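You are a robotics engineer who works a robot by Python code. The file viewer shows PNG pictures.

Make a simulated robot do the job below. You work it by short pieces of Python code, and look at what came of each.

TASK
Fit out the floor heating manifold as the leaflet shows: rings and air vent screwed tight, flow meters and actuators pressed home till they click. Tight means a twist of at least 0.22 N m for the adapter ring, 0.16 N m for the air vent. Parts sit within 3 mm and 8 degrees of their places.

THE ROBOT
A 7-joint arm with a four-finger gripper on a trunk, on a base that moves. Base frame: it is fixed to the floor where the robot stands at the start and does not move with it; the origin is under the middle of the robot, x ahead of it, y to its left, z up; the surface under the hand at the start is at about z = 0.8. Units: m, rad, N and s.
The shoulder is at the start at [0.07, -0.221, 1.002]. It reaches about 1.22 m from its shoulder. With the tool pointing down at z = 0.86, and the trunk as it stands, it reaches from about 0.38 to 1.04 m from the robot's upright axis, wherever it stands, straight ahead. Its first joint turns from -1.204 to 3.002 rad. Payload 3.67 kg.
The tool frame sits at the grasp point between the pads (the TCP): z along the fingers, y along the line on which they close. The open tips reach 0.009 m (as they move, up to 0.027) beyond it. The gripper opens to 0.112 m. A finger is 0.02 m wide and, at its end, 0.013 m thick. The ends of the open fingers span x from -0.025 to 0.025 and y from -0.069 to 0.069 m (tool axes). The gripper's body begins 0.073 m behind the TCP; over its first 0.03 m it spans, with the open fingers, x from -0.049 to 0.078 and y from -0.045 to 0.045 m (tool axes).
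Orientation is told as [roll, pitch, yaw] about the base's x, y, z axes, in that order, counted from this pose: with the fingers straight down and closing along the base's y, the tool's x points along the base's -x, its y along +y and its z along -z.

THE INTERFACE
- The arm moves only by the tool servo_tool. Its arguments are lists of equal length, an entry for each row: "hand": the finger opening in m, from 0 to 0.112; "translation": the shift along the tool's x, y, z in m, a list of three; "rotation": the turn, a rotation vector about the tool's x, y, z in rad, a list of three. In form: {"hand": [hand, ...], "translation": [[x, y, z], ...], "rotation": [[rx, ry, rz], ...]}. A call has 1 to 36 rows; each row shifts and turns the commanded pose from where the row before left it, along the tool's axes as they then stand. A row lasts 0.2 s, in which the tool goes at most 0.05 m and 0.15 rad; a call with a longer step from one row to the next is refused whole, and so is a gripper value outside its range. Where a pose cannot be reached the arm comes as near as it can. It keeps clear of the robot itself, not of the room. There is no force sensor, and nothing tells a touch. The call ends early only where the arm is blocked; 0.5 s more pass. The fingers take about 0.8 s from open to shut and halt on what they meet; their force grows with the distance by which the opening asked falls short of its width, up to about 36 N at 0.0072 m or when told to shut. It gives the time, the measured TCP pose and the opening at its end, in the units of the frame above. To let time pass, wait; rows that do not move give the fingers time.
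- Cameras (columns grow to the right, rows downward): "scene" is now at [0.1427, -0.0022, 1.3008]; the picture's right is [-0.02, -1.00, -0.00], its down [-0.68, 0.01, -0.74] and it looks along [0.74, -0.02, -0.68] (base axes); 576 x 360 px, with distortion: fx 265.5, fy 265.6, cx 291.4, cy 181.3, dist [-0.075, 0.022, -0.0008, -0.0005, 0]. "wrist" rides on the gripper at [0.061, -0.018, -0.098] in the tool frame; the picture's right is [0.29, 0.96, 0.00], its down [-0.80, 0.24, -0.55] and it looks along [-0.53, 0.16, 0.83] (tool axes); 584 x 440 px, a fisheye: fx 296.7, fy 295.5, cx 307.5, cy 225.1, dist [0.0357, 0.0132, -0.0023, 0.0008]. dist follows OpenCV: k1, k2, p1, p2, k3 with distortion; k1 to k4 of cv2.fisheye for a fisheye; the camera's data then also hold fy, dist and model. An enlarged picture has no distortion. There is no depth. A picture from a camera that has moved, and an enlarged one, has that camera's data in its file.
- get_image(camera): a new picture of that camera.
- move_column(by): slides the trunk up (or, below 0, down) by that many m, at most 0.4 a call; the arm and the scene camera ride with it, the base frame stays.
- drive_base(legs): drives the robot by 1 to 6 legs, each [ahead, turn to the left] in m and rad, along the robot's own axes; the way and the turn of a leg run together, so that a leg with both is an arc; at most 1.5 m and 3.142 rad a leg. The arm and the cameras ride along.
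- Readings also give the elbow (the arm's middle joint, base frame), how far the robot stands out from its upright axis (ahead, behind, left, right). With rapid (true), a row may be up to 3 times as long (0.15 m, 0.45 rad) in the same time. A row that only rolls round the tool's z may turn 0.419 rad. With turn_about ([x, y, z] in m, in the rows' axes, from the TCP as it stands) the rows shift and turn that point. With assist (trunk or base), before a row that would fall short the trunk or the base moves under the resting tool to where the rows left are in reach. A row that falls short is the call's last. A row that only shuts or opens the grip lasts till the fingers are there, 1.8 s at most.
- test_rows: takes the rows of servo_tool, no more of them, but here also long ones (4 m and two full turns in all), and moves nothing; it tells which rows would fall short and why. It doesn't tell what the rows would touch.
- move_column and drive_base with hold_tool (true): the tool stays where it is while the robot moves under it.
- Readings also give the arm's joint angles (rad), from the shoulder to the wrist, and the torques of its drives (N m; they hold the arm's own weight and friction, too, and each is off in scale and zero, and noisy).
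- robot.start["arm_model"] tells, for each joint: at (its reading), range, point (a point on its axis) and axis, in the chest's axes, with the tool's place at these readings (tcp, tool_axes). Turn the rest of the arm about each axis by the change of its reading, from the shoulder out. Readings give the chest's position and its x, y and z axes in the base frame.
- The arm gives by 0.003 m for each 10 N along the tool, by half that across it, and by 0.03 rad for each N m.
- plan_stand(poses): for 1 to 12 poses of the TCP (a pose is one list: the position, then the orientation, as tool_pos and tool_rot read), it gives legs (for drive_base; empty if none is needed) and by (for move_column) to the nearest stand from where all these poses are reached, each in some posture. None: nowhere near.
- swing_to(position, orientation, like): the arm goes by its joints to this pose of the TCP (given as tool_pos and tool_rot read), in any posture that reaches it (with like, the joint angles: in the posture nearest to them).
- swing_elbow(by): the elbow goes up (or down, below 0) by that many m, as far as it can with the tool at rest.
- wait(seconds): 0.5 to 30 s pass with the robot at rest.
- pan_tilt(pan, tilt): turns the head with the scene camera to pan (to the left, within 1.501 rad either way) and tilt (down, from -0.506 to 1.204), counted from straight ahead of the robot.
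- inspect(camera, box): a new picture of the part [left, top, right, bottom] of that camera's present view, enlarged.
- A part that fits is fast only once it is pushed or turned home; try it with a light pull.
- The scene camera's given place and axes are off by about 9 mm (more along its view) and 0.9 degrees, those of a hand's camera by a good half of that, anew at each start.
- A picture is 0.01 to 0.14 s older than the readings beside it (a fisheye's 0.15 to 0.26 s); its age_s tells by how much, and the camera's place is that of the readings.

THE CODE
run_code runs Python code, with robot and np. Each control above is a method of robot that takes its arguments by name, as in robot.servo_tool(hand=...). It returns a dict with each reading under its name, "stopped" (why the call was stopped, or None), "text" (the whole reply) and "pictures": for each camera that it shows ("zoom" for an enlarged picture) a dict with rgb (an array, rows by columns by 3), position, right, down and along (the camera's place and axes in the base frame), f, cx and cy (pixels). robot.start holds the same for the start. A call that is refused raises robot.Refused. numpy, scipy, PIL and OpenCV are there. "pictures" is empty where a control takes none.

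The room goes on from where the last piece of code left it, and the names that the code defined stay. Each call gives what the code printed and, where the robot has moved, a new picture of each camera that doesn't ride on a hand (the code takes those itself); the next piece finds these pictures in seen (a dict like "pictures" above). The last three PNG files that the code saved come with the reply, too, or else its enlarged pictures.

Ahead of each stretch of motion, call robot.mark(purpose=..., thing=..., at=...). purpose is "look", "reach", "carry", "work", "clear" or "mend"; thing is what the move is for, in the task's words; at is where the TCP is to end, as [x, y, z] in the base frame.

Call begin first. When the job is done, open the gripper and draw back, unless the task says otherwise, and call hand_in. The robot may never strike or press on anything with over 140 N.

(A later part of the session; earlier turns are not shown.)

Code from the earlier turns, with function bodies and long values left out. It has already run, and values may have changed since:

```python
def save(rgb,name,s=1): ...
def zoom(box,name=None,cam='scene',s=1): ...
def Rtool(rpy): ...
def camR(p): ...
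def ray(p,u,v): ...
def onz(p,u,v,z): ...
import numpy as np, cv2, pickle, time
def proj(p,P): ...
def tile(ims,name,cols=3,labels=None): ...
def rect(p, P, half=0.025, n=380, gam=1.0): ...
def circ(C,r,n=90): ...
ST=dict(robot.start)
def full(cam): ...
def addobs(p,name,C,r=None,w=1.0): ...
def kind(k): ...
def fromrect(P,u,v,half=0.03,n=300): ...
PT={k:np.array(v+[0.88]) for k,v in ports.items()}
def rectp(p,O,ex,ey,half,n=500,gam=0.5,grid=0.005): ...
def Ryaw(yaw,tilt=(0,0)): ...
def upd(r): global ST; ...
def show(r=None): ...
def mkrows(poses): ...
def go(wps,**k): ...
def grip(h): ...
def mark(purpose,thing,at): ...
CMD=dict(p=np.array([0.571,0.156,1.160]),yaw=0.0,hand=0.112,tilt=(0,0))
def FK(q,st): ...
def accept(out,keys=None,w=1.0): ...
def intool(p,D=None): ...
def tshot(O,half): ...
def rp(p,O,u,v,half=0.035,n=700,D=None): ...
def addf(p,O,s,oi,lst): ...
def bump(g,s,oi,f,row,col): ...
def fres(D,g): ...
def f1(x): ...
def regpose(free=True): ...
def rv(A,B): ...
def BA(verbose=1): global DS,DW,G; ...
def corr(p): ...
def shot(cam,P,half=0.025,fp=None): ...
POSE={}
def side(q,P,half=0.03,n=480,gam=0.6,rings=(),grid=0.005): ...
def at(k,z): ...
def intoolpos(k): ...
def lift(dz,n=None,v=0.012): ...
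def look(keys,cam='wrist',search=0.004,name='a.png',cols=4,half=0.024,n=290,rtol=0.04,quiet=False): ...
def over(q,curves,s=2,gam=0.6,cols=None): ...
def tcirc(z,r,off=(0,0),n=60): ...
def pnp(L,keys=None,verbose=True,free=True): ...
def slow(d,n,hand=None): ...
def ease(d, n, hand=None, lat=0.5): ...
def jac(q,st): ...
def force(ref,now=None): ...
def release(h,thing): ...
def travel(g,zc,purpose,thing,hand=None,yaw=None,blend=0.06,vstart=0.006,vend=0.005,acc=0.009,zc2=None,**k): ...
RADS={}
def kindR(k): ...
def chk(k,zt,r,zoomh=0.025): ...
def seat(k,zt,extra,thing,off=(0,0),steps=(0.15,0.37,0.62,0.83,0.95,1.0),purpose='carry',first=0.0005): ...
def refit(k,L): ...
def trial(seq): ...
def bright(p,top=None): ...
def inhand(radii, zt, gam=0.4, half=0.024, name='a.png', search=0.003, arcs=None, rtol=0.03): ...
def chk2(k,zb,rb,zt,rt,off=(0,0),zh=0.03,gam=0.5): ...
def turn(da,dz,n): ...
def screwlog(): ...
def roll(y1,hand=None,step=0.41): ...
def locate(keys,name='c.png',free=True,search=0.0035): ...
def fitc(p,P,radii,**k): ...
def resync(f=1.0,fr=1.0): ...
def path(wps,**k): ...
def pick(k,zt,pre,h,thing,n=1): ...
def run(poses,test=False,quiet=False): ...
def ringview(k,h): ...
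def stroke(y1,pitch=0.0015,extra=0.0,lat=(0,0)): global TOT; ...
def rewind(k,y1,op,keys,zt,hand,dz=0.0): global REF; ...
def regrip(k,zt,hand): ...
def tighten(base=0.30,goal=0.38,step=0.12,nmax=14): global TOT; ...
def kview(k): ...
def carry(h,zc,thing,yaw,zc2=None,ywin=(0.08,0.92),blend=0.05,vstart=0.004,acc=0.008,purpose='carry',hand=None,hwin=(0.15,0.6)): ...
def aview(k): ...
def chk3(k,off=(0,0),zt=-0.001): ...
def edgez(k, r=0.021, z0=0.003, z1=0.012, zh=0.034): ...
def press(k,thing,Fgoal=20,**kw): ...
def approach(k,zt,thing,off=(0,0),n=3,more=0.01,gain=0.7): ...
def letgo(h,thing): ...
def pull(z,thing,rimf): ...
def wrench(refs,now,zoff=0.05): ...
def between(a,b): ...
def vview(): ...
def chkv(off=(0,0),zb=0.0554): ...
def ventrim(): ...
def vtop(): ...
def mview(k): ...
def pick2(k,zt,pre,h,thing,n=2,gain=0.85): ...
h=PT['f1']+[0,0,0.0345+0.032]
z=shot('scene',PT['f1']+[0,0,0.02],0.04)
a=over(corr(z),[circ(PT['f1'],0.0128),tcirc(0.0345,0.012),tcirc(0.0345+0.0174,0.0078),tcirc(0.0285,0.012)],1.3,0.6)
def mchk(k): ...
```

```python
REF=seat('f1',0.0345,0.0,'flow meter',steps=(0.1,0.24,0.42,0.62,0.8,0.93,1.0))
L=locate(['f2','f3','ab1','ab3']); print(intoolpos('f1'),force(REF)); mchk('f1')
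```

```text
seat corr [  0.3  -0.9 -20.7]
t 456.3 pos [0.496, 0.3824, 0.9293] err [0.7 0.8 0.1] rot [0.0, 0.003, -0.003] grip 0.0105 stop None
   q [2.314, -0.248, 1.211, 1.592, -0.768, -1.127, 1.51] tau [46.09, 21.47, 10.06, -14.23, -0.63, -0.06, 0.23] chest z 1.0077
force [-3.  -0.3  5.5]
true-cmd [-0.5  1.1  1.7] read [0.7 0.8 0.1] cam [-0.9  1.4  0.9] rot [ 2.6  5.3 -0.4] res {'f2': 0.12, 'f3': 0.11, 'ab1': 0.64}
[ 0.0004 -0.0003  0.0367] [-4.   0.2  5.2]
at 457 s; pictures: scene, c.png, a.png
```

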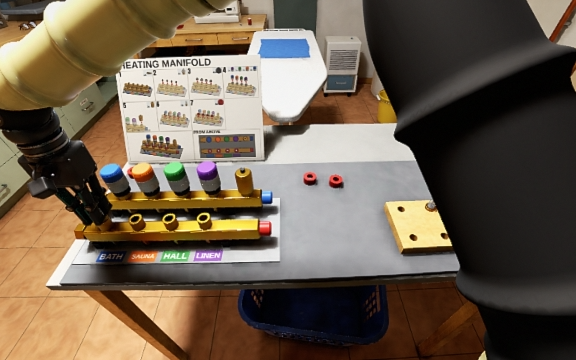

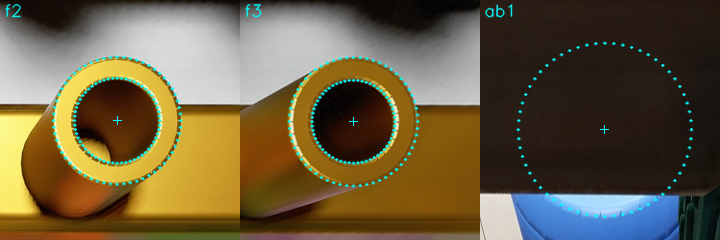

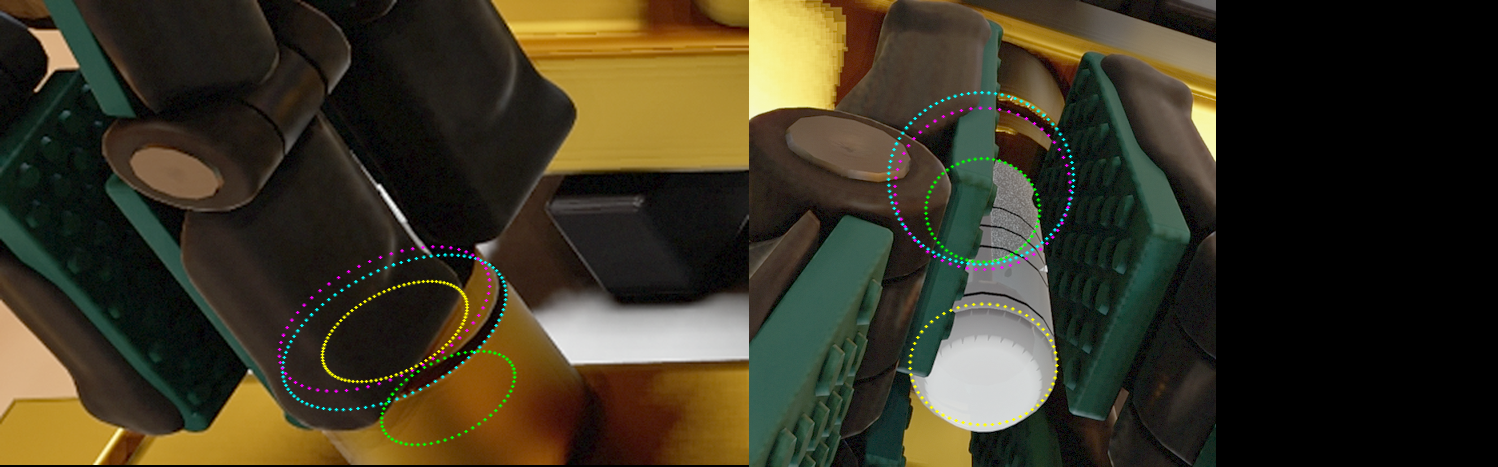

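```python
def gapv(k):
    z=shot('scene',PT[k]+[0,0,0.002],0.018)
    return over(corr(z),[circ(PT[k],0.0128,40),circ(PT[k]+[0,0,0.006],0.012,40)],1.3,0.5)
def pressm(k,thing,Fgoal=22):
    z0=CMD['p'][2]; mark('work',thing,CMD['p']-[0,0,0.005])
    for i in range(4):
        F=force(REF)
        if F[2]>Fgoal-4: break
        lat=np.clip(F[:2]*0.0001,-0.0008,0.0008) if np.linalg.norm(F[:2])>3 else np.zeros(2)
        dz=min(0.0065,max(0.0015,(Fgoal-F[2])*0.00038))
        run(slow([lat[0],lat[1],-dz],3 if dz>0.004 else 2),quiet=True); print(round((z0-CMD['p'][2])*1000,1),force(REF),ST['tool_pos'],ST['grip_width'])
g0=gapv('f1')
pressm('f1','flow meter')
L=locate(['f2','f3','f4']); print(intoolpos('f1'),force(REF)); mchk('f1'); tile([g0,gapv('f1')],'b.png',2)
```

```text
6.4 [-4.3 -0.1 20.6] [0.4945, 0.3818, 0.9293] 0.0105
true-cmd [-0.5  0.3  6.1] read [-0.4  0.2  6.4] cam [-2.4 -0.3  4.9] rot [ 5.4  5.3 -0.3] res {'f2': 0.17, 'f3': 0.21}
[-0.0001  0.0004  0.0348] [-4.5 -0.1 20.4]
at 458 s; pictures: scene, c.png, a.png, b.png
```

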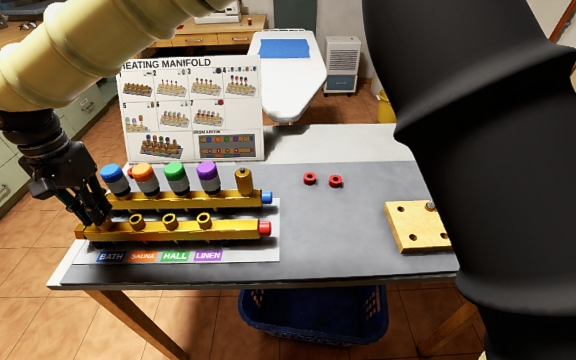

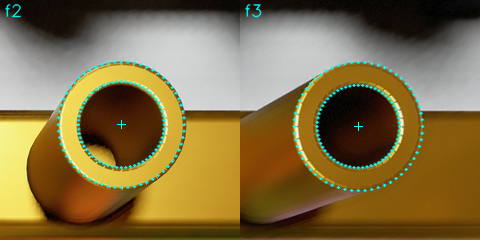

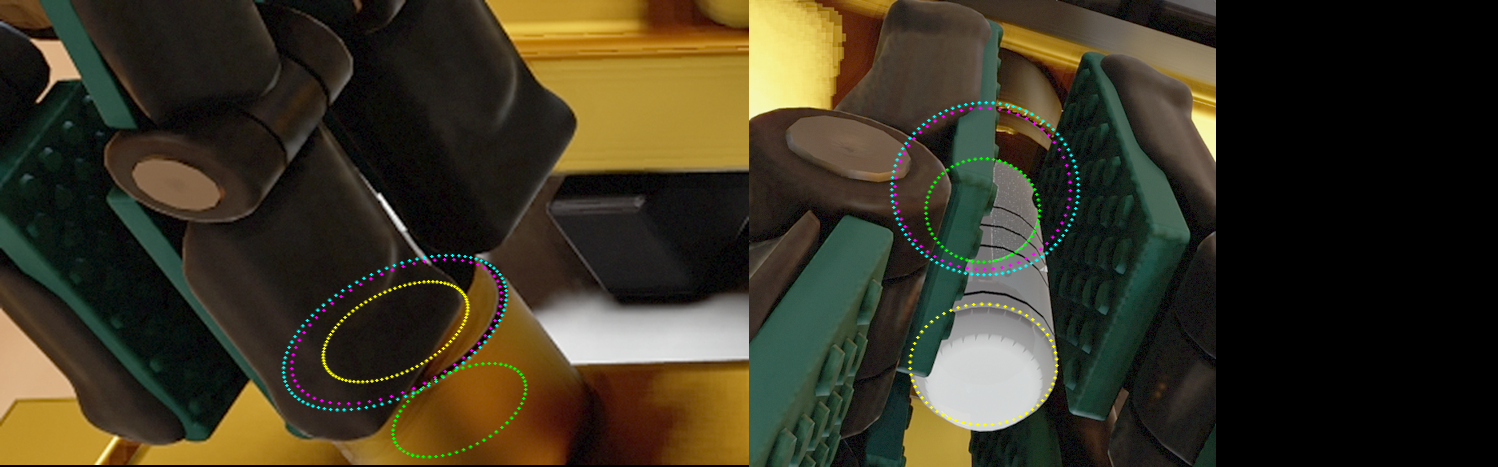

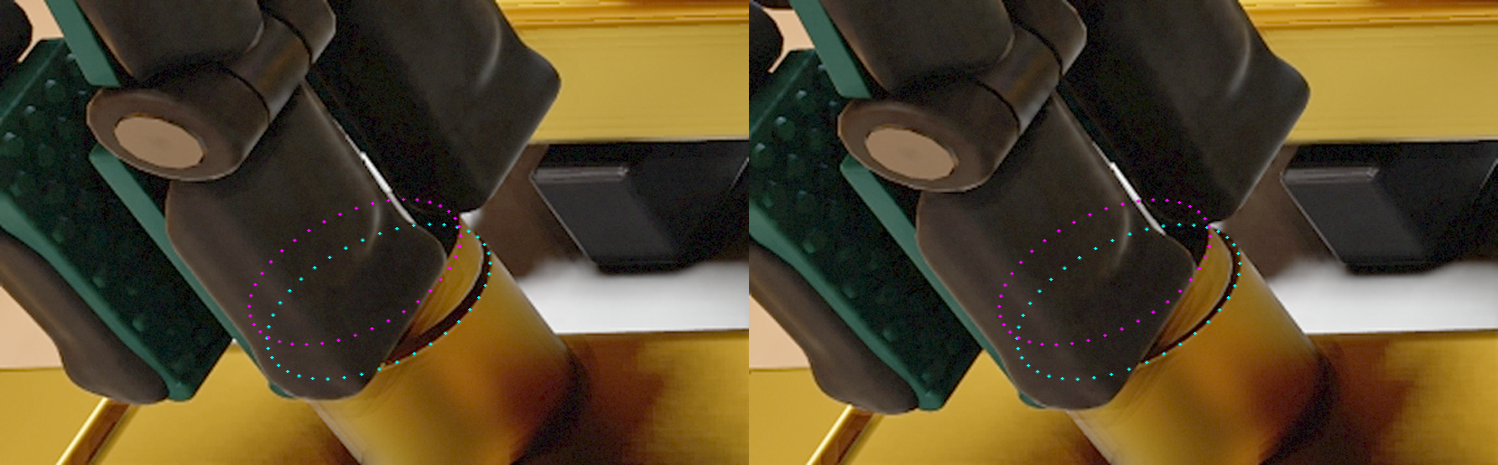

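```python
def gapm(k):
    # height of the flange's lower rim over the port on the side that the fingers leave free
    z=shot('scene',PT[k]+[0,0,0.002],0.018); return z
g1=gapv('f1')
zn=POSE[ST['time']]['p'][2]
print('neutral',zn,CMD['p'])
def pullm(k,zc,thing):
    mark('work',thing,[CMD['p'][0],CMD['p'][1],zc])
    run(slow([0,0,zc-CMD['p'][2]],3),quiet=True); print('pull',force(REF),ST['tool_pos'])
pullm('f1',0.9303,'flow meter')
L=locate(['f2','f3']); print(intoolpos('f1'),force(REF)); tile([g1,gapv('f1')],'b.png',2)
```

```text
neutral 0.9289565365583112 [0.4949 0.3816 0.9229]
pull [-3.6  3.1 -3.1] [0.4945, 0.3818, 0.9294]
true-cmd [-0.6  0.7 -0.9] read [-0.3  0.2 -0.9] cam [-2.3 -0.3 -2.5] rot [5.1 6.6 0.3] res {'f2': 0.17, 'f3': 0.13}
[-0.0002 -0.      0.0352] [-3.7  3.3 -2.7]
at 459 s; pictures: scene, c.png, b.png
```

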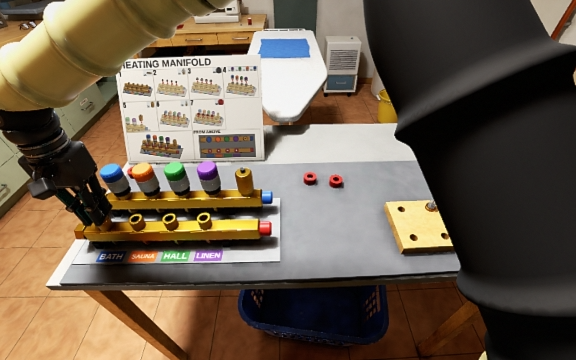

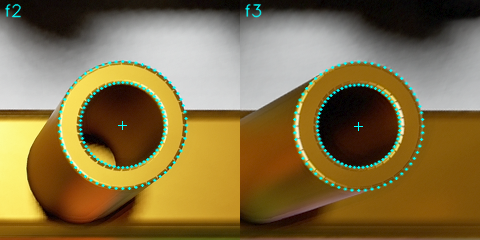

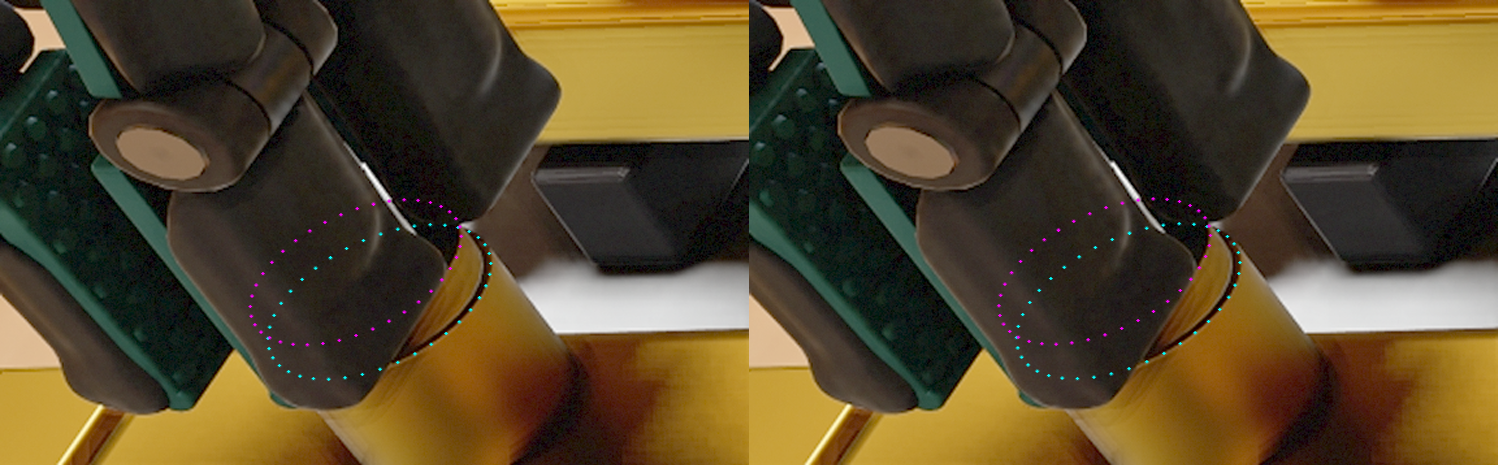

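```python
for i,k in enumerate(['f1','f2','f3','f4']):
    PT['m'+k]=PT[k]+[0,0,0.006]; RADS['m'+k]=[0.0118]
release(0.038,'flow meter')
h=PT['m2']+[0,0,0.0347]
carry(h,1.0,'flow meter',0.0,purpose='reach')
L=locate(['m2','m3']); print(intoolpos('m2')); save(mview('m2'),'a.png')
z=shot('scene',PT['f1']+[0,0,0.02],0.04); save(over(corr(z),[circ(PT['f1'],0.0128,40),circ(PT['mf1'],0.012,40),circ(PT['mf1']+[0,0,0.038],0.0075,40)],1.3,0.6),'b.png')
```

```text
24 every row is in reach
t 465.6 pos [0.5569, -0.3316, 0.8796] err [ 3.4 -0.2  3.6] rot [-0.005, -0.003, -0.003] grip 0.0377 stop None
   q [2.487, 1.136, 0.726, 2.232, -1.292, -1.386, 0.916] tau [37.02, -24.88, 16.37, -5.94, -0.09, -0.08, 0.37] chest z 1.0057
true-cmd [ 2.2 -0.9  3.4] read [ 3.7 -0.6  3.3] cam [ 1.8 -1.6  1.6] rot [-4.4 -2.9  0.1] res {'m2': 0.11, 'm3': 2.2}
[0.0023 0.0011 0.0381]
at 466 s; pictures: scene, c.png, a.png, b.png
```

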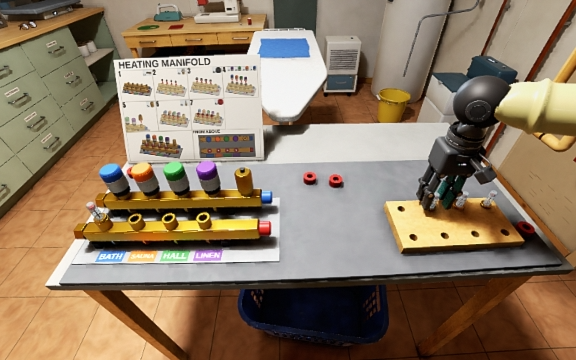

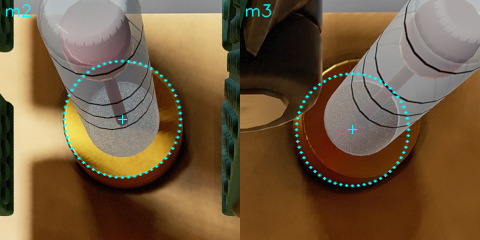

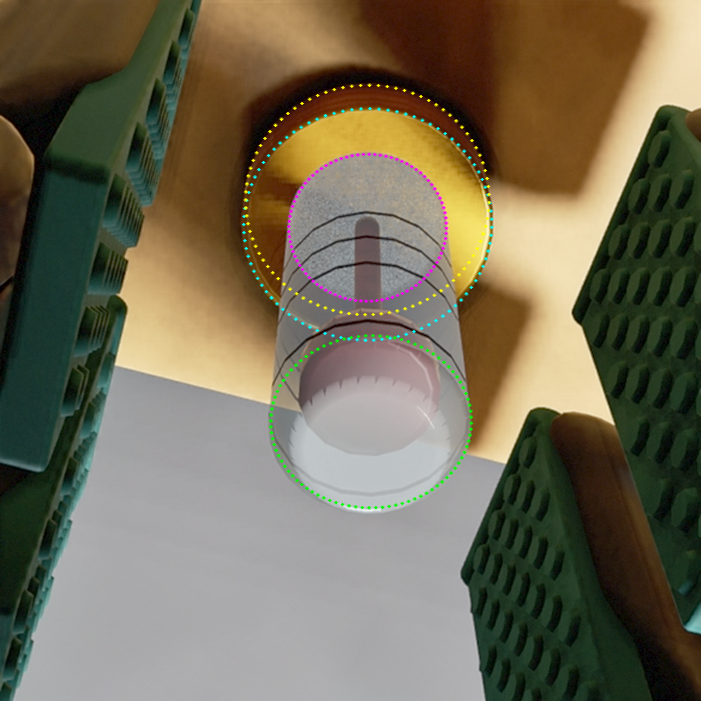

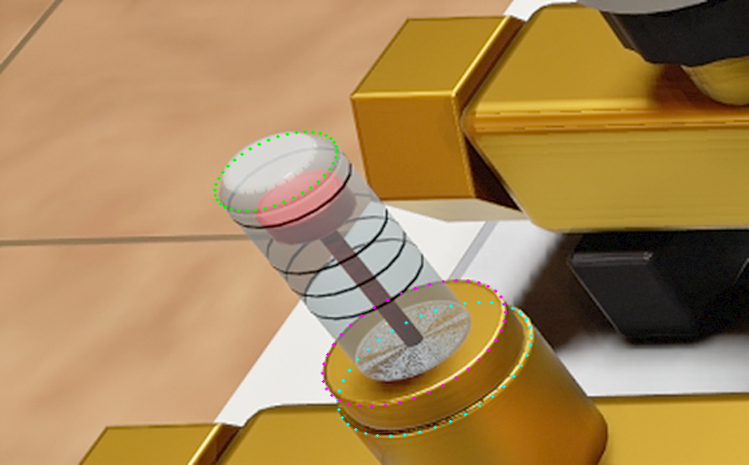

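```python
resync(0.6,0.7)
pick2('m2',0.0288,0.021,0.006,'flow meter',n=2,gain=0.9)
upd(robot.wait(seconds=0.5)); P=regpose(True); P['p']=(P['rp']+P['kp'])/2
print(intoolpos('m2'))
def heldv():
    z=tshot([0,0,0.012],0.026)
    return over(corr(z),[tcirc(0.0345,0.012),tcirc(0.0285,0.0075),tcirc(0.0285-0.036,0.0075)],1.0,0.5)
save(heldv(),'a.png')
```

```text
pick corr [-2.1  0.9 -9.3]
t 467.6 pos [0.5544, -0.3315, 0.8681] err [ 1.6 -0.5 -0.6] rot [-0.004, -0.003, -0.001] grip 0.0104 stop None
   q [2.464, 1.147, 0.731, 2.239, -1.311, -1.379, 0.922] tau [35.77, -24.72, 15.31, -5.51, -0.17, -0.07, 0.34] chest z 1.0053
[0.001  0.0006 0.0264]
at 468 s; pictures: scene, a.png
```

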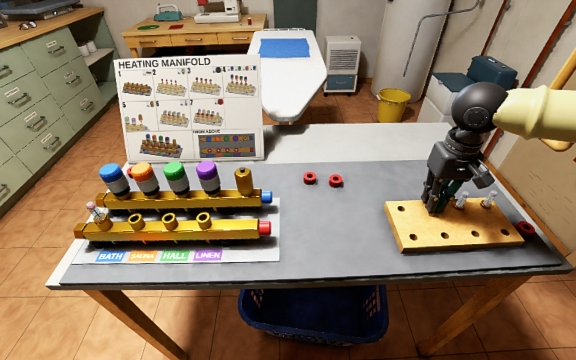

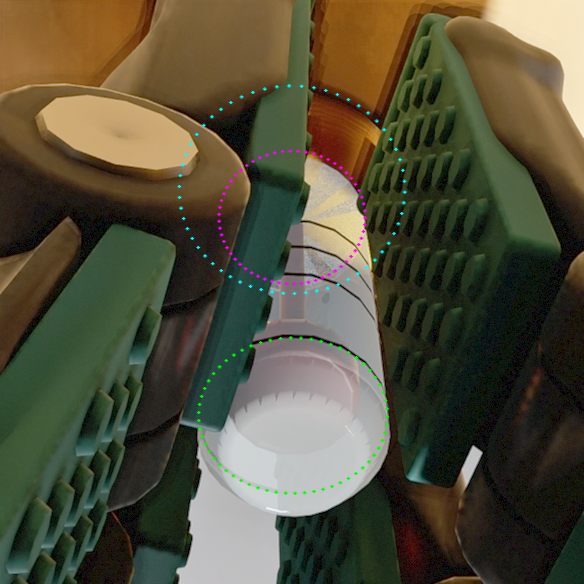

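```python
ZF=0.0265
def mchk(k):
    z=shot('scene',PT[k]+[0,0,0.008],0.028)
    a=over(corr(z),[circ(PT[k],0.0128),tcirc(ZF+0.006,0.012),tcirc(ZF+0.006+0.0165,0.0078),circ(PT[k],0.0083)],1.3,0.6)
    z=tshot([0,0,0.02],0.028)
    b=over(corr(z),[circ(PT[k],0.0128),tcirc(ZF+0.006,0.012),tcirc(ZF,0.0075),tcirc(ZF-0.036,0.0075)],0.8,0.5)
    tile([a,b],'a.png',2)
h=PT['f2']+[0.001,0,ZF+0.006+0.0165+0.011]
carry(h,1.0,'flow meter',0.0)
L=locate(['f3','f4','ab2','ab4']); print(intoolpos('f2')); mchk('f2')
```

```text
22 every row is in reach
t 472.9 pos [0.4955, 0.3138, 0.9541] err [ 0.2  1.3 -0.1] rot [-0.002, -0.002, 0.0] grip 0.0104 stop None
   q [2.358, -0.119, 1.213, 1.728, -0.777, -1.126, 1.506] tau [47.88, 19.24, 12.4, -13.6, -0.03, -0.07, 0.21] chest z 1.0063
true-cmd [0.3 3.1 1.2] read [0.1 1.1 0. ] cam [0.5 1.6 1.4] rot [-1.5 -0.3 -0.3] res {'f3': 0.1, 'f4': 0.12, 'ab2': 0.17, 'ab4': 0.23}
[ 0.0014 -0.003   0.0612]
at 473 s; pictures: scene, c.png, a.png
```

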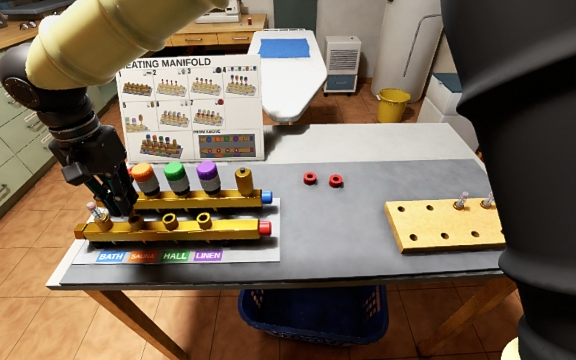

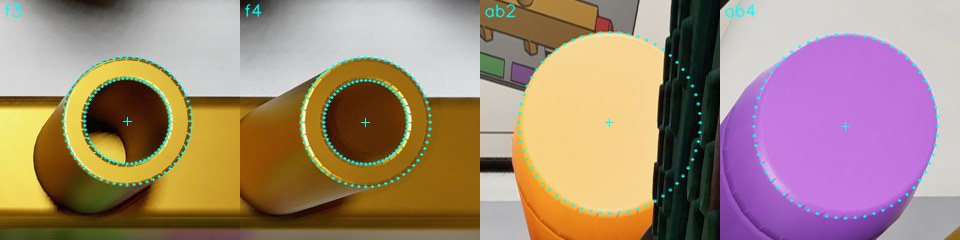

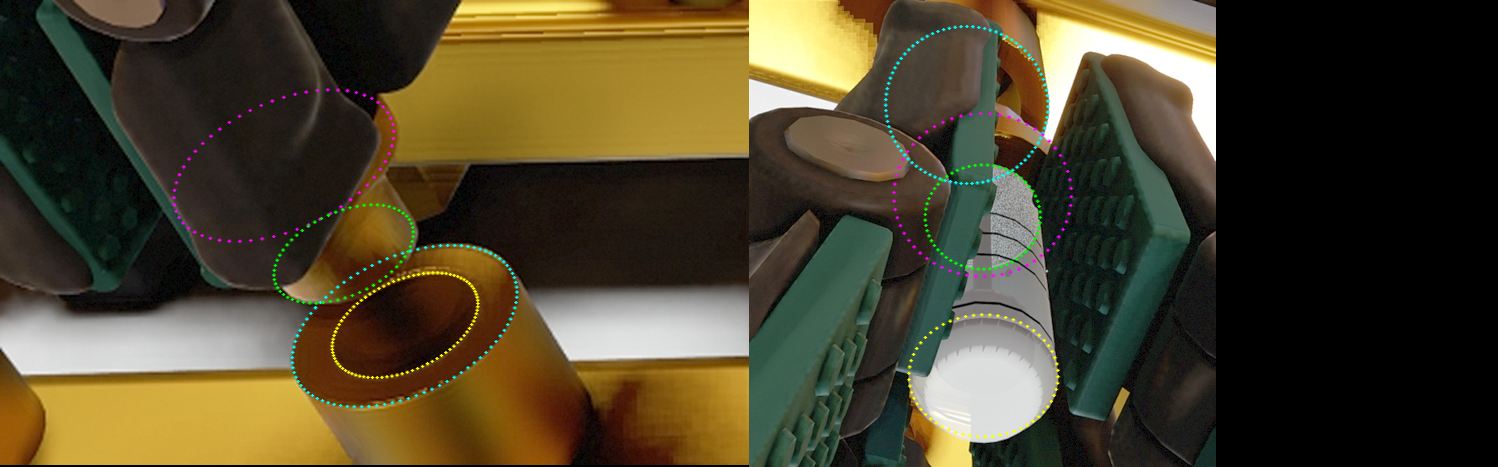

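```python
approach('f2',ZF+0.006+0.0165+0.0045,'flow meter',gain=0.75,more=0.021)
L=locate(['f3','f4','ab2','ab4']); print(intoolpos('f2')); mchk('f2')
```

```text
t 474.3 pos [0.4948, 0.3118, 0.947] err [ 0.4  0.  -0.1] rot [-0.002, -0.002, 0.0] grip 0.0104 stop None
   q [2.356, -0.119, 1.203, 1.744, -0.782, -1.107, 1.511] tau [48.73, 18.51, 12.77, -13.53, 0.0, -0.08, 0.37] chest z 1.0063
true-cmd [-0.6  0.3 -1.1] read [0.3 0.2 0.1] cam [-1.3 -1.4 -0.7] rot [-0.3 -0.1  0.8] res {'f3': 0.26, 'f4': 0.06, 'ab2': 0.11, 'ab4': 0.37}
[-0.0005  0.0004  0.0518]
at 475 s; pictures: scene, c.png, a.png
```

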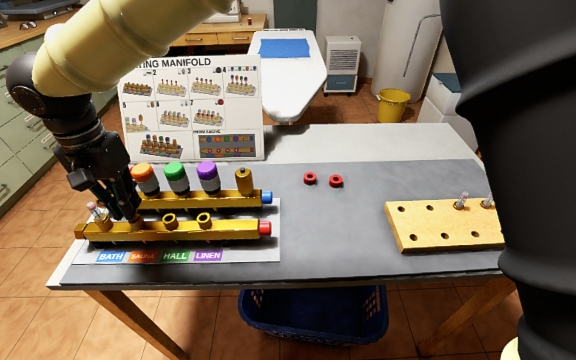

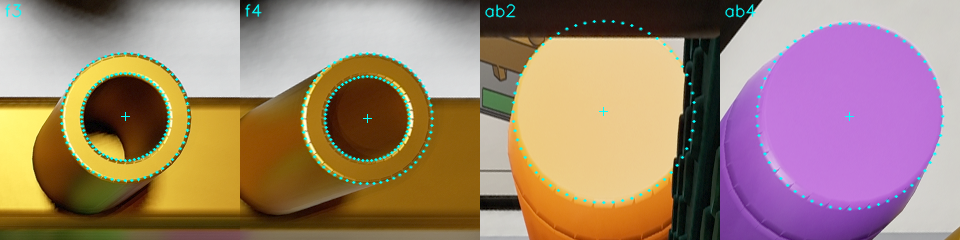

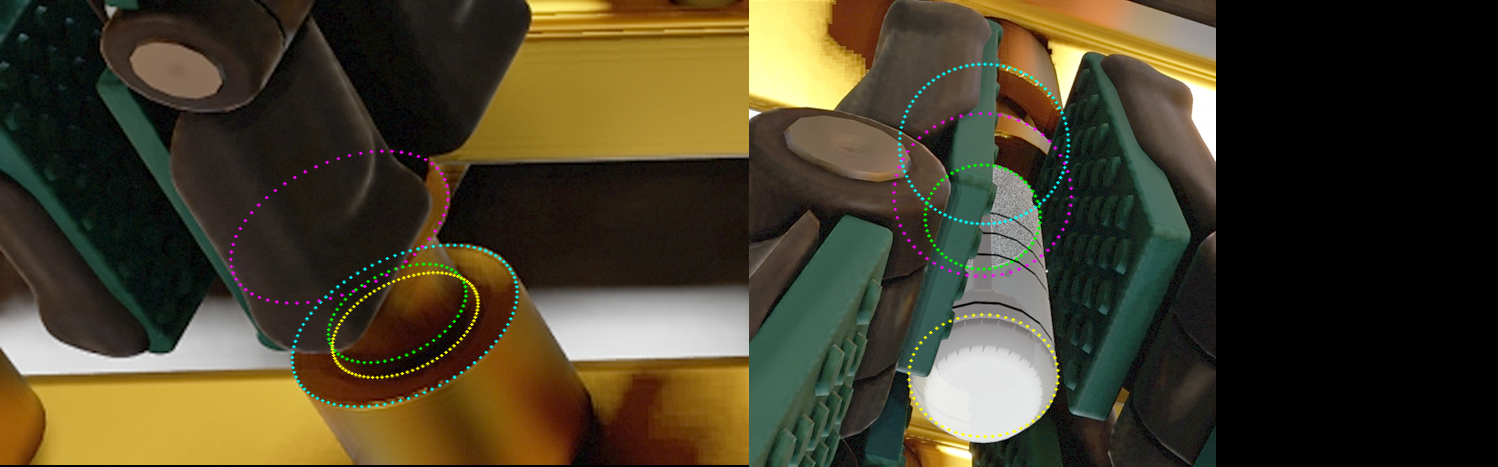

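```python
def seatm(k,keys):
    global REF
    REF=seat(k,ZF+0.006,0.0,'flow meter',steps=(0.1,0.24,0.42,0.62,0.8,0.93,1.0))
    F=force(REF); g0=gapv(k)
    assert F[2]<12 and np.linalg.norm(F[:2])<8, F
    pressm(k,'flow meter')
    L=locate(keys); print(intoolpos(k),force(REF)); mchk(k); tile([g0,gapv(k)],'b.png',2)
seatm('f2',['f3','f4'])
```

```text
seat corr [  0.5   0.4 -19.3]
t 476.7 pos [0.4939, 0.3127, 0.9284] err [-1.   0.5  0.6] rot [0.0, -0.002, 0.0] grip 0.0104 stop None
   q [2.34, -0.127, 1.189, 1.756, -0.803, -1.08, 1.525] tau [46.79, 17.86, 11.46, -11.31, 0.47, -0.36, 0.24] chest z 1.0062
force [2.1 1.4 3.2]
6.5 [-1.3 -0.2 24.2] [0.4939, 0.3127, 0.9283] 0.0104
true-cmd [-0.7  0.4  6.9] read [-1.   0.4  7. ] cam [-1.1  0.2  6.8] rot [ 5.3 -0.1 -0.7] res {'f3': 0.13, 'f4': 0.15}
[-0.0001 -0.0003  0.0339] [ 2.4  3.5 17.8]
at 478 s; pictures: scene, c.png, a.png, b.png
```

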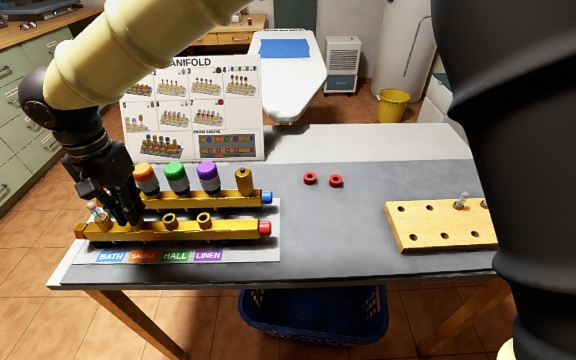

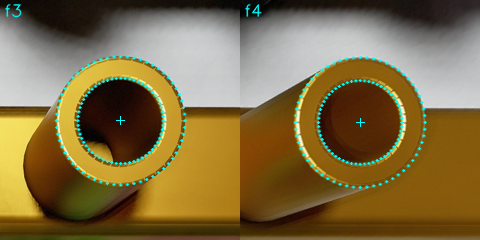

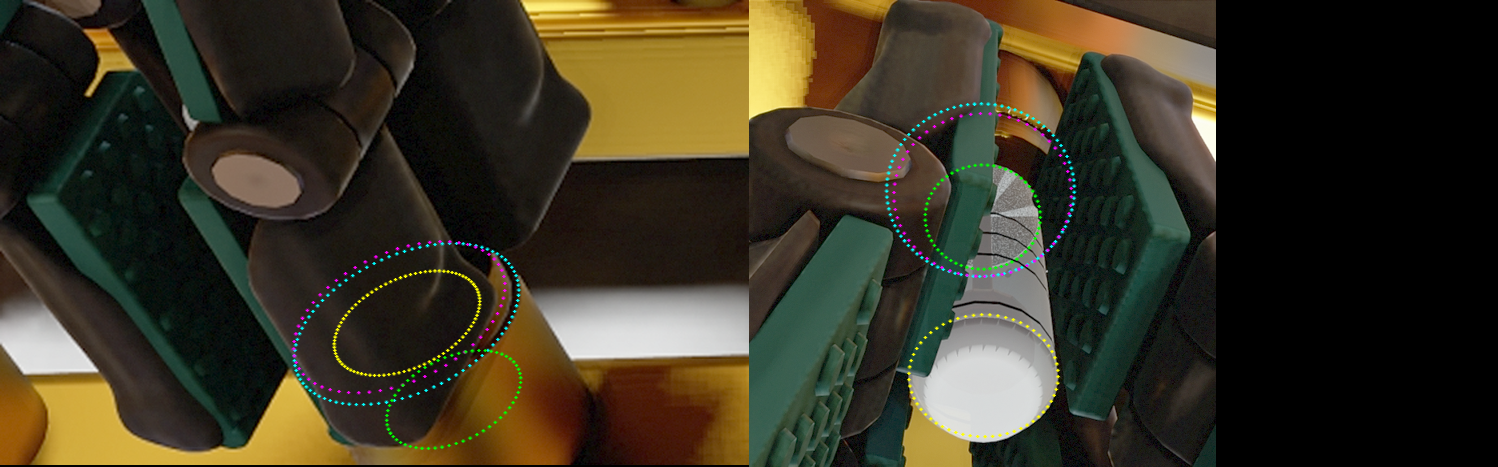

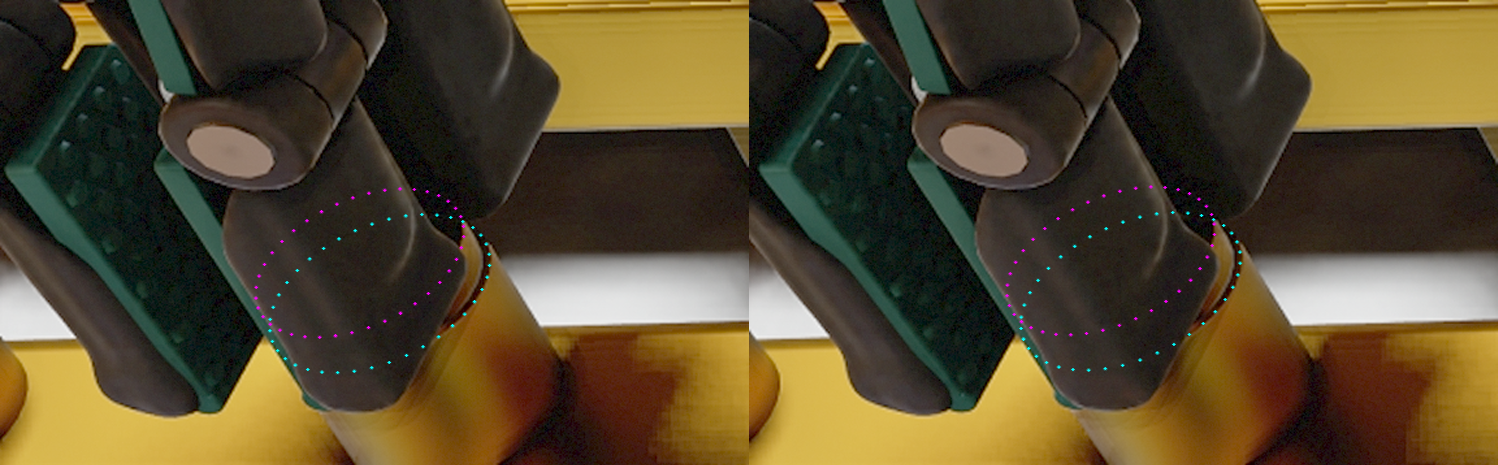

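```python
ims=[]
for k in ['f1','f2']:
    P0=PT[k]+[0.004,-0.0115,0.001]
    z=shot('scene',P0,0.008)
    q=corr(z); im=(255*(np.asarray(q['rgb'])/255.)**0.45).astype(np.uint8); print(im.shape)
    ims.append(over(q,[circ(PT[k],0.0128,60),circ(PT[k],0.012,60),circ(PT[k]+[0,0,0.006],0.012,60)],1.3,0.45))
tile(ims,'a.png',2)
z=tshot([0.011,0.003,0.031],0.009); save(over(corr(z),[circ(PT['f2'],0.0128,120),tcirc(ZF+0.006,0.012,n=120),tcirc(ZF,0.012,n=120)],1.5,0.45),'b.png')
```

```text
(358, 576, 3)
(358, 576, 3)
at 478 s; pictures: a.png, b.png
```

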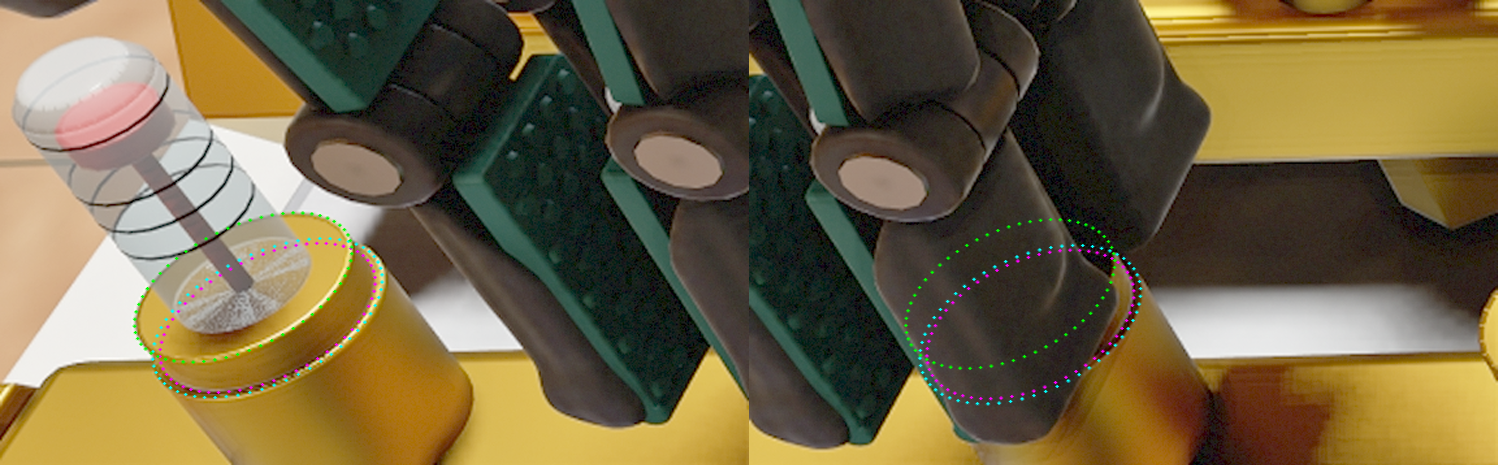

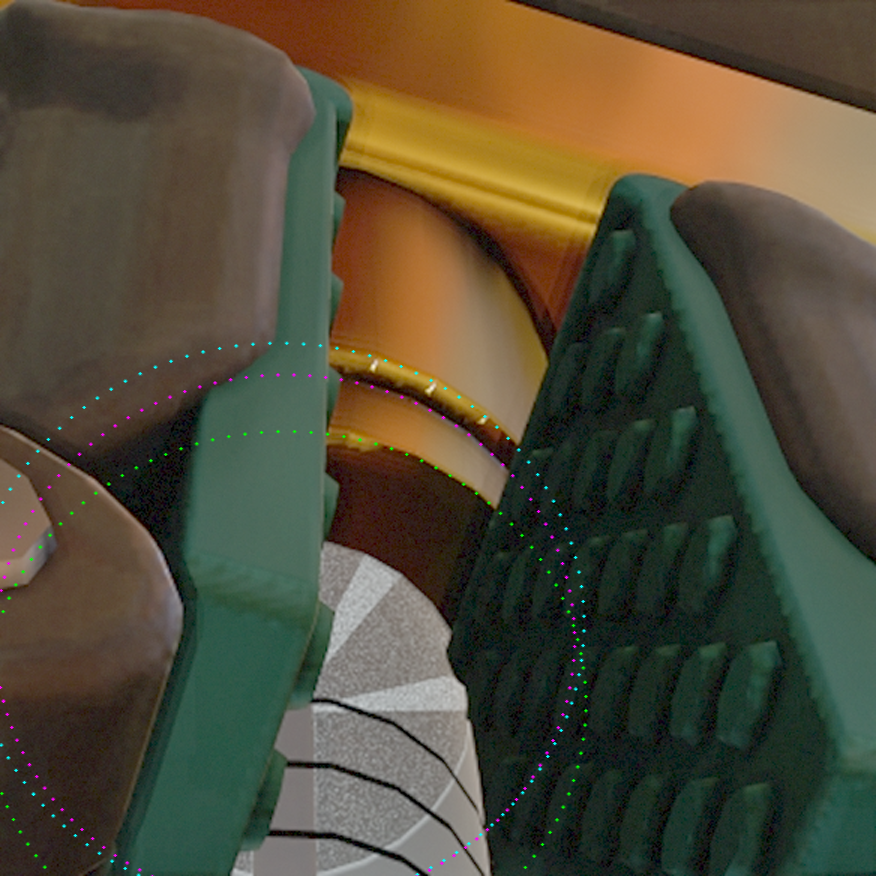

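```python
def wgap(k):
    z=tshot([0.011,0.003,0.031],0.009); return over(corr(z),[circ(PT[k],0.0128,120),tcirc(ZF+0.006,0.012,n=120)],1.0,0.45)
w0=wgap('f2'); zn=POSE[ST['time']]['p'][2]; print(zn)
pullm('f2',zn+0.0018,'flow meter')
L=locate(['f3','f4']); print(intoolpos('f2'),force(REF)); tile([w0,wgap('f2')],'b.png',2)
```

```text
0.9281222078769253
pull [-4.2  0.2 -5.6] [0.494, 0.3127, 0.9283]
true-cmd [-0.7  0.5 -1.9] read [-0.9  0.5 -1.6] cam [-1.9 -0.5 -2.3] rot [1.  1.6 0.5] res {'f3': 0.1, 'f4': 0.12}
[-0.0002 -0.0002  0.0338] [-3.9  0.2 -4.1]
at 479 s; pictures: scene, c.png, b.png
```

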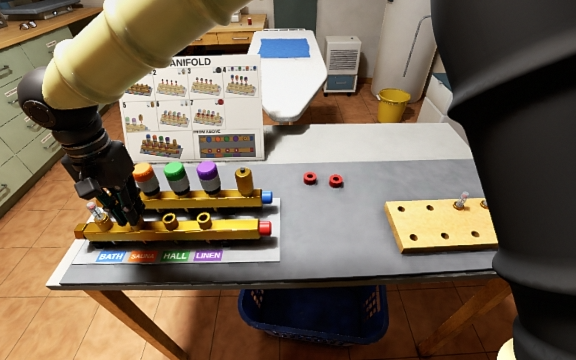

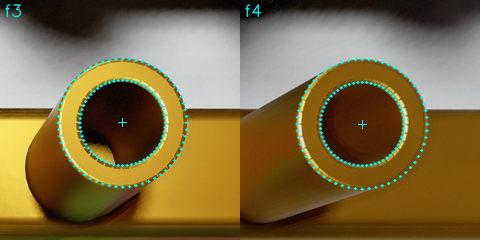

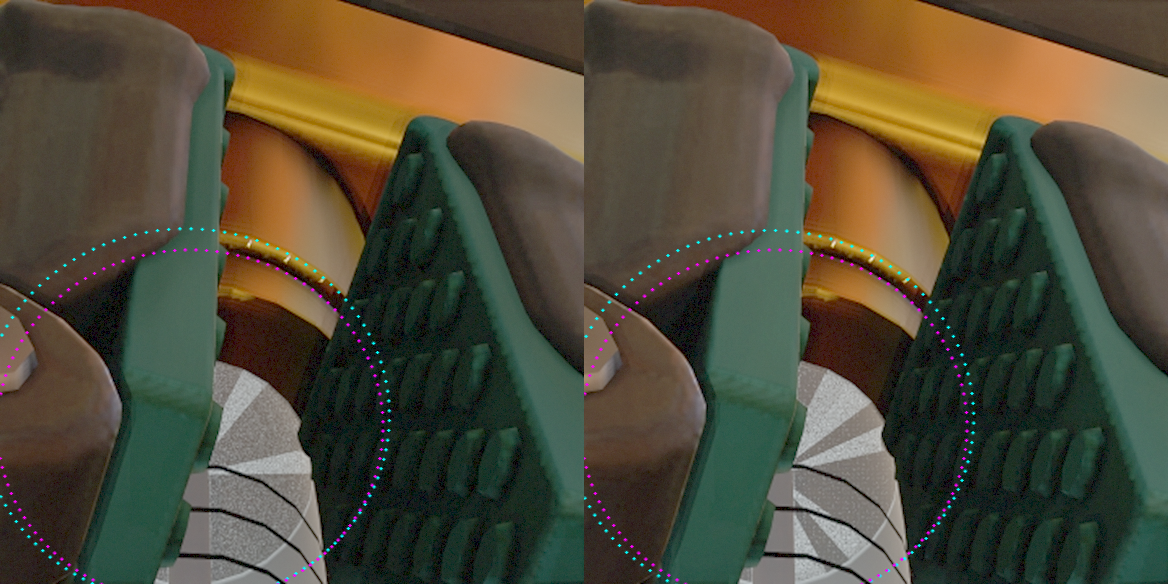

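```python
release(0.038,'flow meter')
h=PT['m3']+[-0.001,0,0.0347]
carry(h,1.0,'flow meter',0.0,purpose='reach')
L=locate(['m3']); print(intoolpos('m3')); save(mview('m3'),'a.png')
def seated(k):
    z=shot('scene',PT[k]+[0,0,0.015],0.03); return over(corr(z),[circ(PT[k],0.0128,40),circ(PT[k]+[0,0,0.006],0.012,40)],1.3,0.6)
tile([seated('f1'),seated('f2')],'b.png',2)
```

```text
24 every row is in reach
t 485.3 pos [0.553, -0.4043, 0.8749] err [ 0.4 -3.1 -1.1] rot [0.0, 0.002, 0.002] grip 0.0376 stop None
   q [2.538, 1.285, 0.682, 2.189, -1.344, -1.485, 0.778] tau [33.36, -29.56, 17.34, -4.58, -0.02, -0.08, 0.31] chest z 1.0064
true-cmd [ 1.  -2.2 -1.1] read [ 0.5 -3.  -1.1] cam [ 0.8 -1.3 -2.1] rot [1.8 3.  0.6] res {'m3': 0.04}
[-0.0001  0.0022  0.0336]
at 486 s; pictures: scene, c.png, a.png, b.png
```

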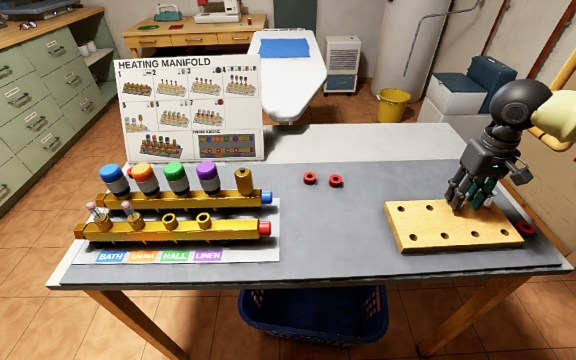

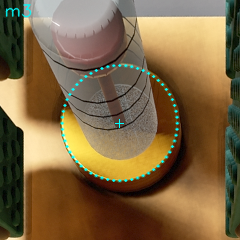

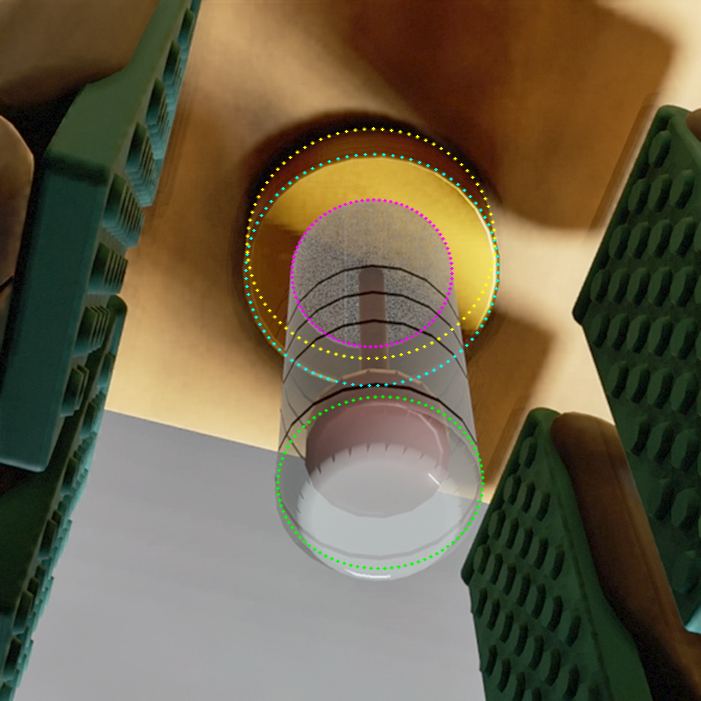

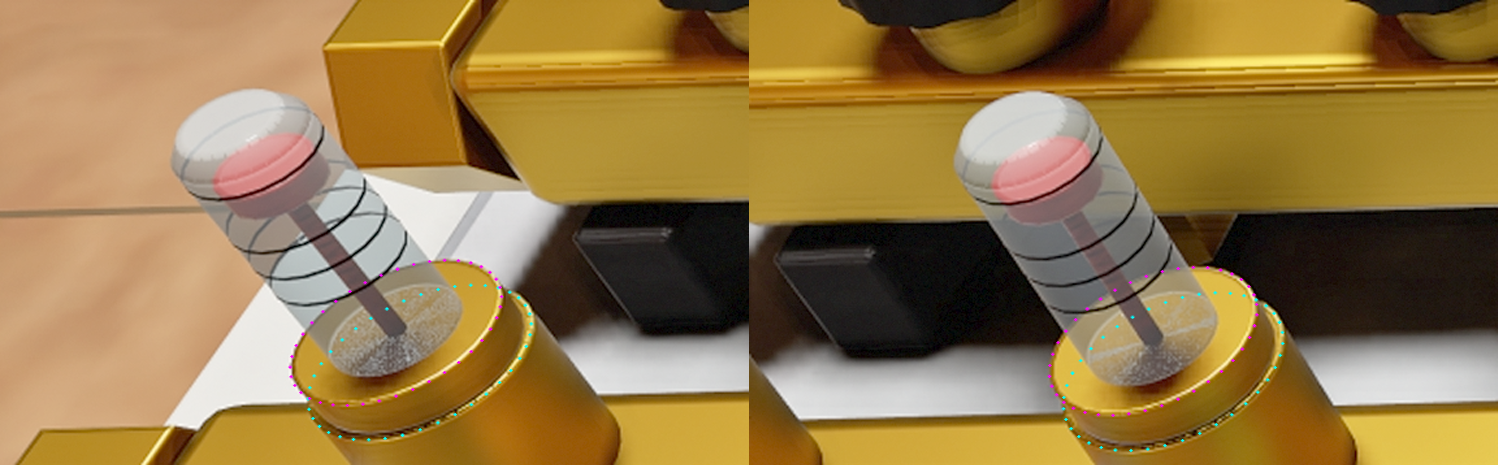

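```python
resync(0.5,0.7)
pick2('m3',0.029,0.021,0.006,'flow meter',n=2,gain=0.85)
upd(robot.wait(seconds=0.5)); P=regpose(True); P['p']=(P['rp']+P['kp'])/2
print(intoolpos('m3')); save(heldv(),'b.png')
assert 0.0098<ST['grip_width']<0.0112
ZF=float(intoolpos('m3')[2])+0.0003
h=PT['f3']+[0.0,0,ZF+0.006+0.0165+0.011]
carry(h,1.0,'flow meter',0.0)
L=locate(['f4','ab3','vt','ab4']); print(intoolpos('f3')); mchk('f3')
```

```text
pick corr [ 0.   1.8 -4.6]
t 487.9 pos [0.5535, -0.4, 0.8708] err [ 0.3  0.5 -0.1] rot [0.001, -0.007, 0.0] grip 0.0103 stop None
   q [2.538, 1.286, 0.681, 2.197, -1.354, -1.475, 0.787] tau [32.42, -30.8, 17.18, -4.45, -0.17, -0.1, 0.33] chest z 1.0064
[-0.0003 -0.0005  0.0282]
22 every row is in reach
t 493.2 pos [0.4918, 0.2443, 0.9567] err [-2.4  1.8  0.5] rot [-0.001, -0.007, 0.0] grip 0.0103 stop None
   q [2.386, 0.005, 1.189, 1.874, -0.808, -1.093, 1.51] tau [48.75, 14.55, 12.1, -13.6, -0.16, -0.08, 0.31] chest z 1.0067
true-cmd [-1.8  3.1  1. ] read [-2.5  1.6  0.8] cam [-3.   1.7  0.2] rot [ 1.  -5.2  1.4] res {'f4': 0.12, 'ab3': 0.23, 'vt': 0.38, 'ab4': 0.34}
[-0.0015 -0.0032  0.063 ]
at 494 s; pictures: scene, b.png, c.png, a.png
```

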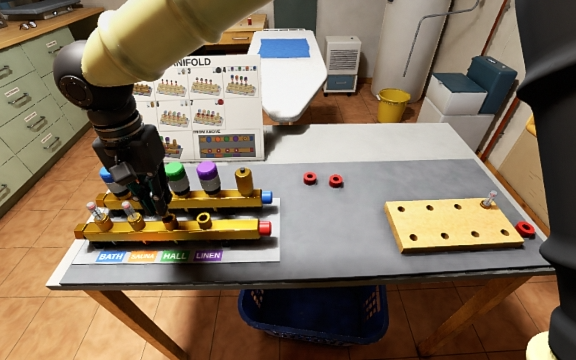

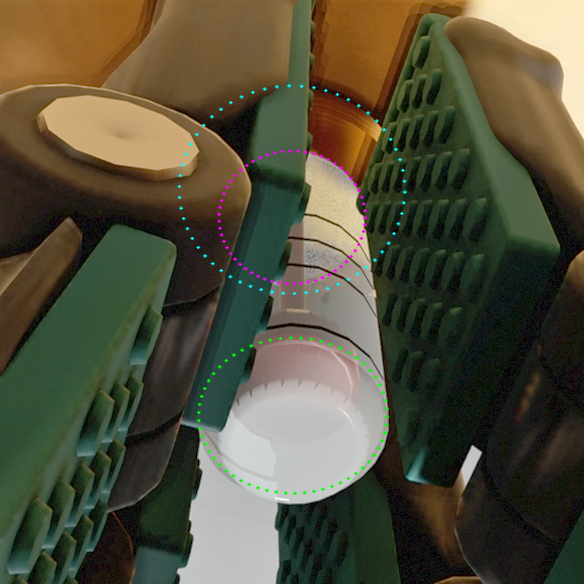

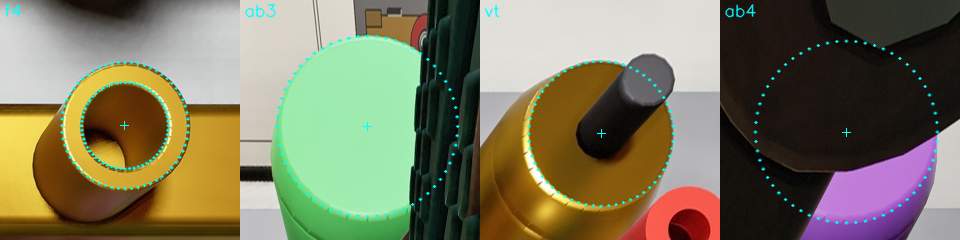

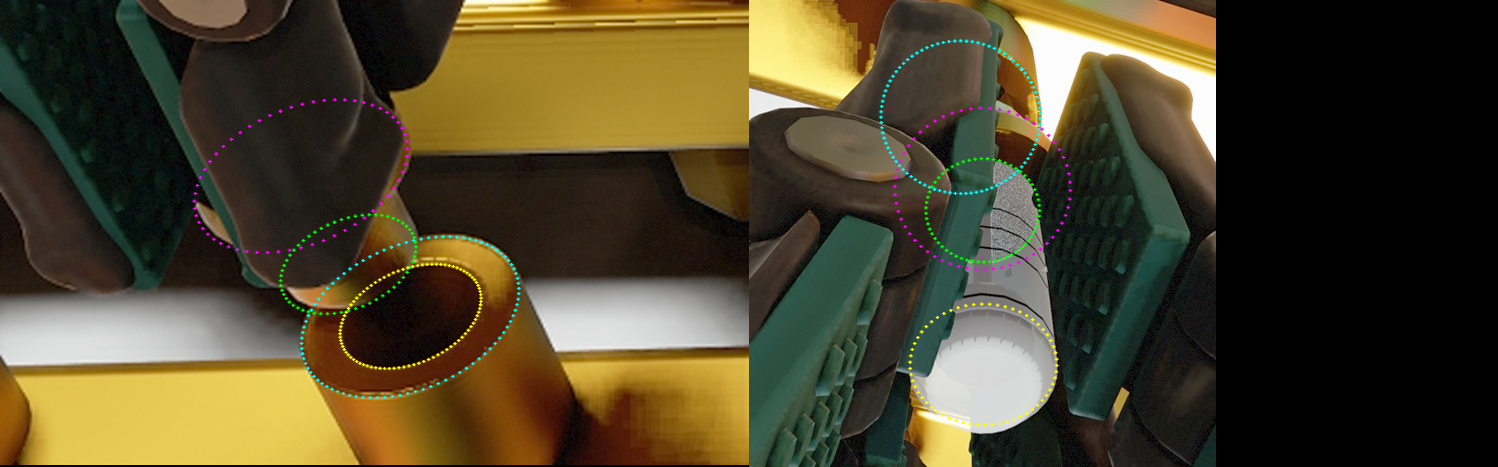

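```python
approach('f3',ZF+0.006+0.0165+0.0045,'flow meter',gain=0.75,more=0.021)
L=locate(['f4','ab3','vt']); print(intoolpos('f3')); mchk('f3')
```

```text
t 494.5 pos [0.4946, 0.2429, 0.9494] err [0.1 1.2 0.2] rot [0.001, 0.002, 0.0] grip 0.0103 stop None
   q [2.377, 0.007, 1.178, 1.88, -0.808, -1.084, 1.504] tau [47.79, 14.69, 12.15, -12.84, 0.01, -0.05, 0.35] chest z 1.0067
true-cmd [-0.5  1.   0.3] read [ 0.2  1.1 -0. ] cam [-1.2 -0.7 -0.9] rot [0.7 4.4 0.4] res {'f4': 0.04, 'ab3': 0.14, 'vt': 0.4}
[-0.0005 -0.0003  0.0554]
at 495 s; pictures: scene, c.png, a.png
```

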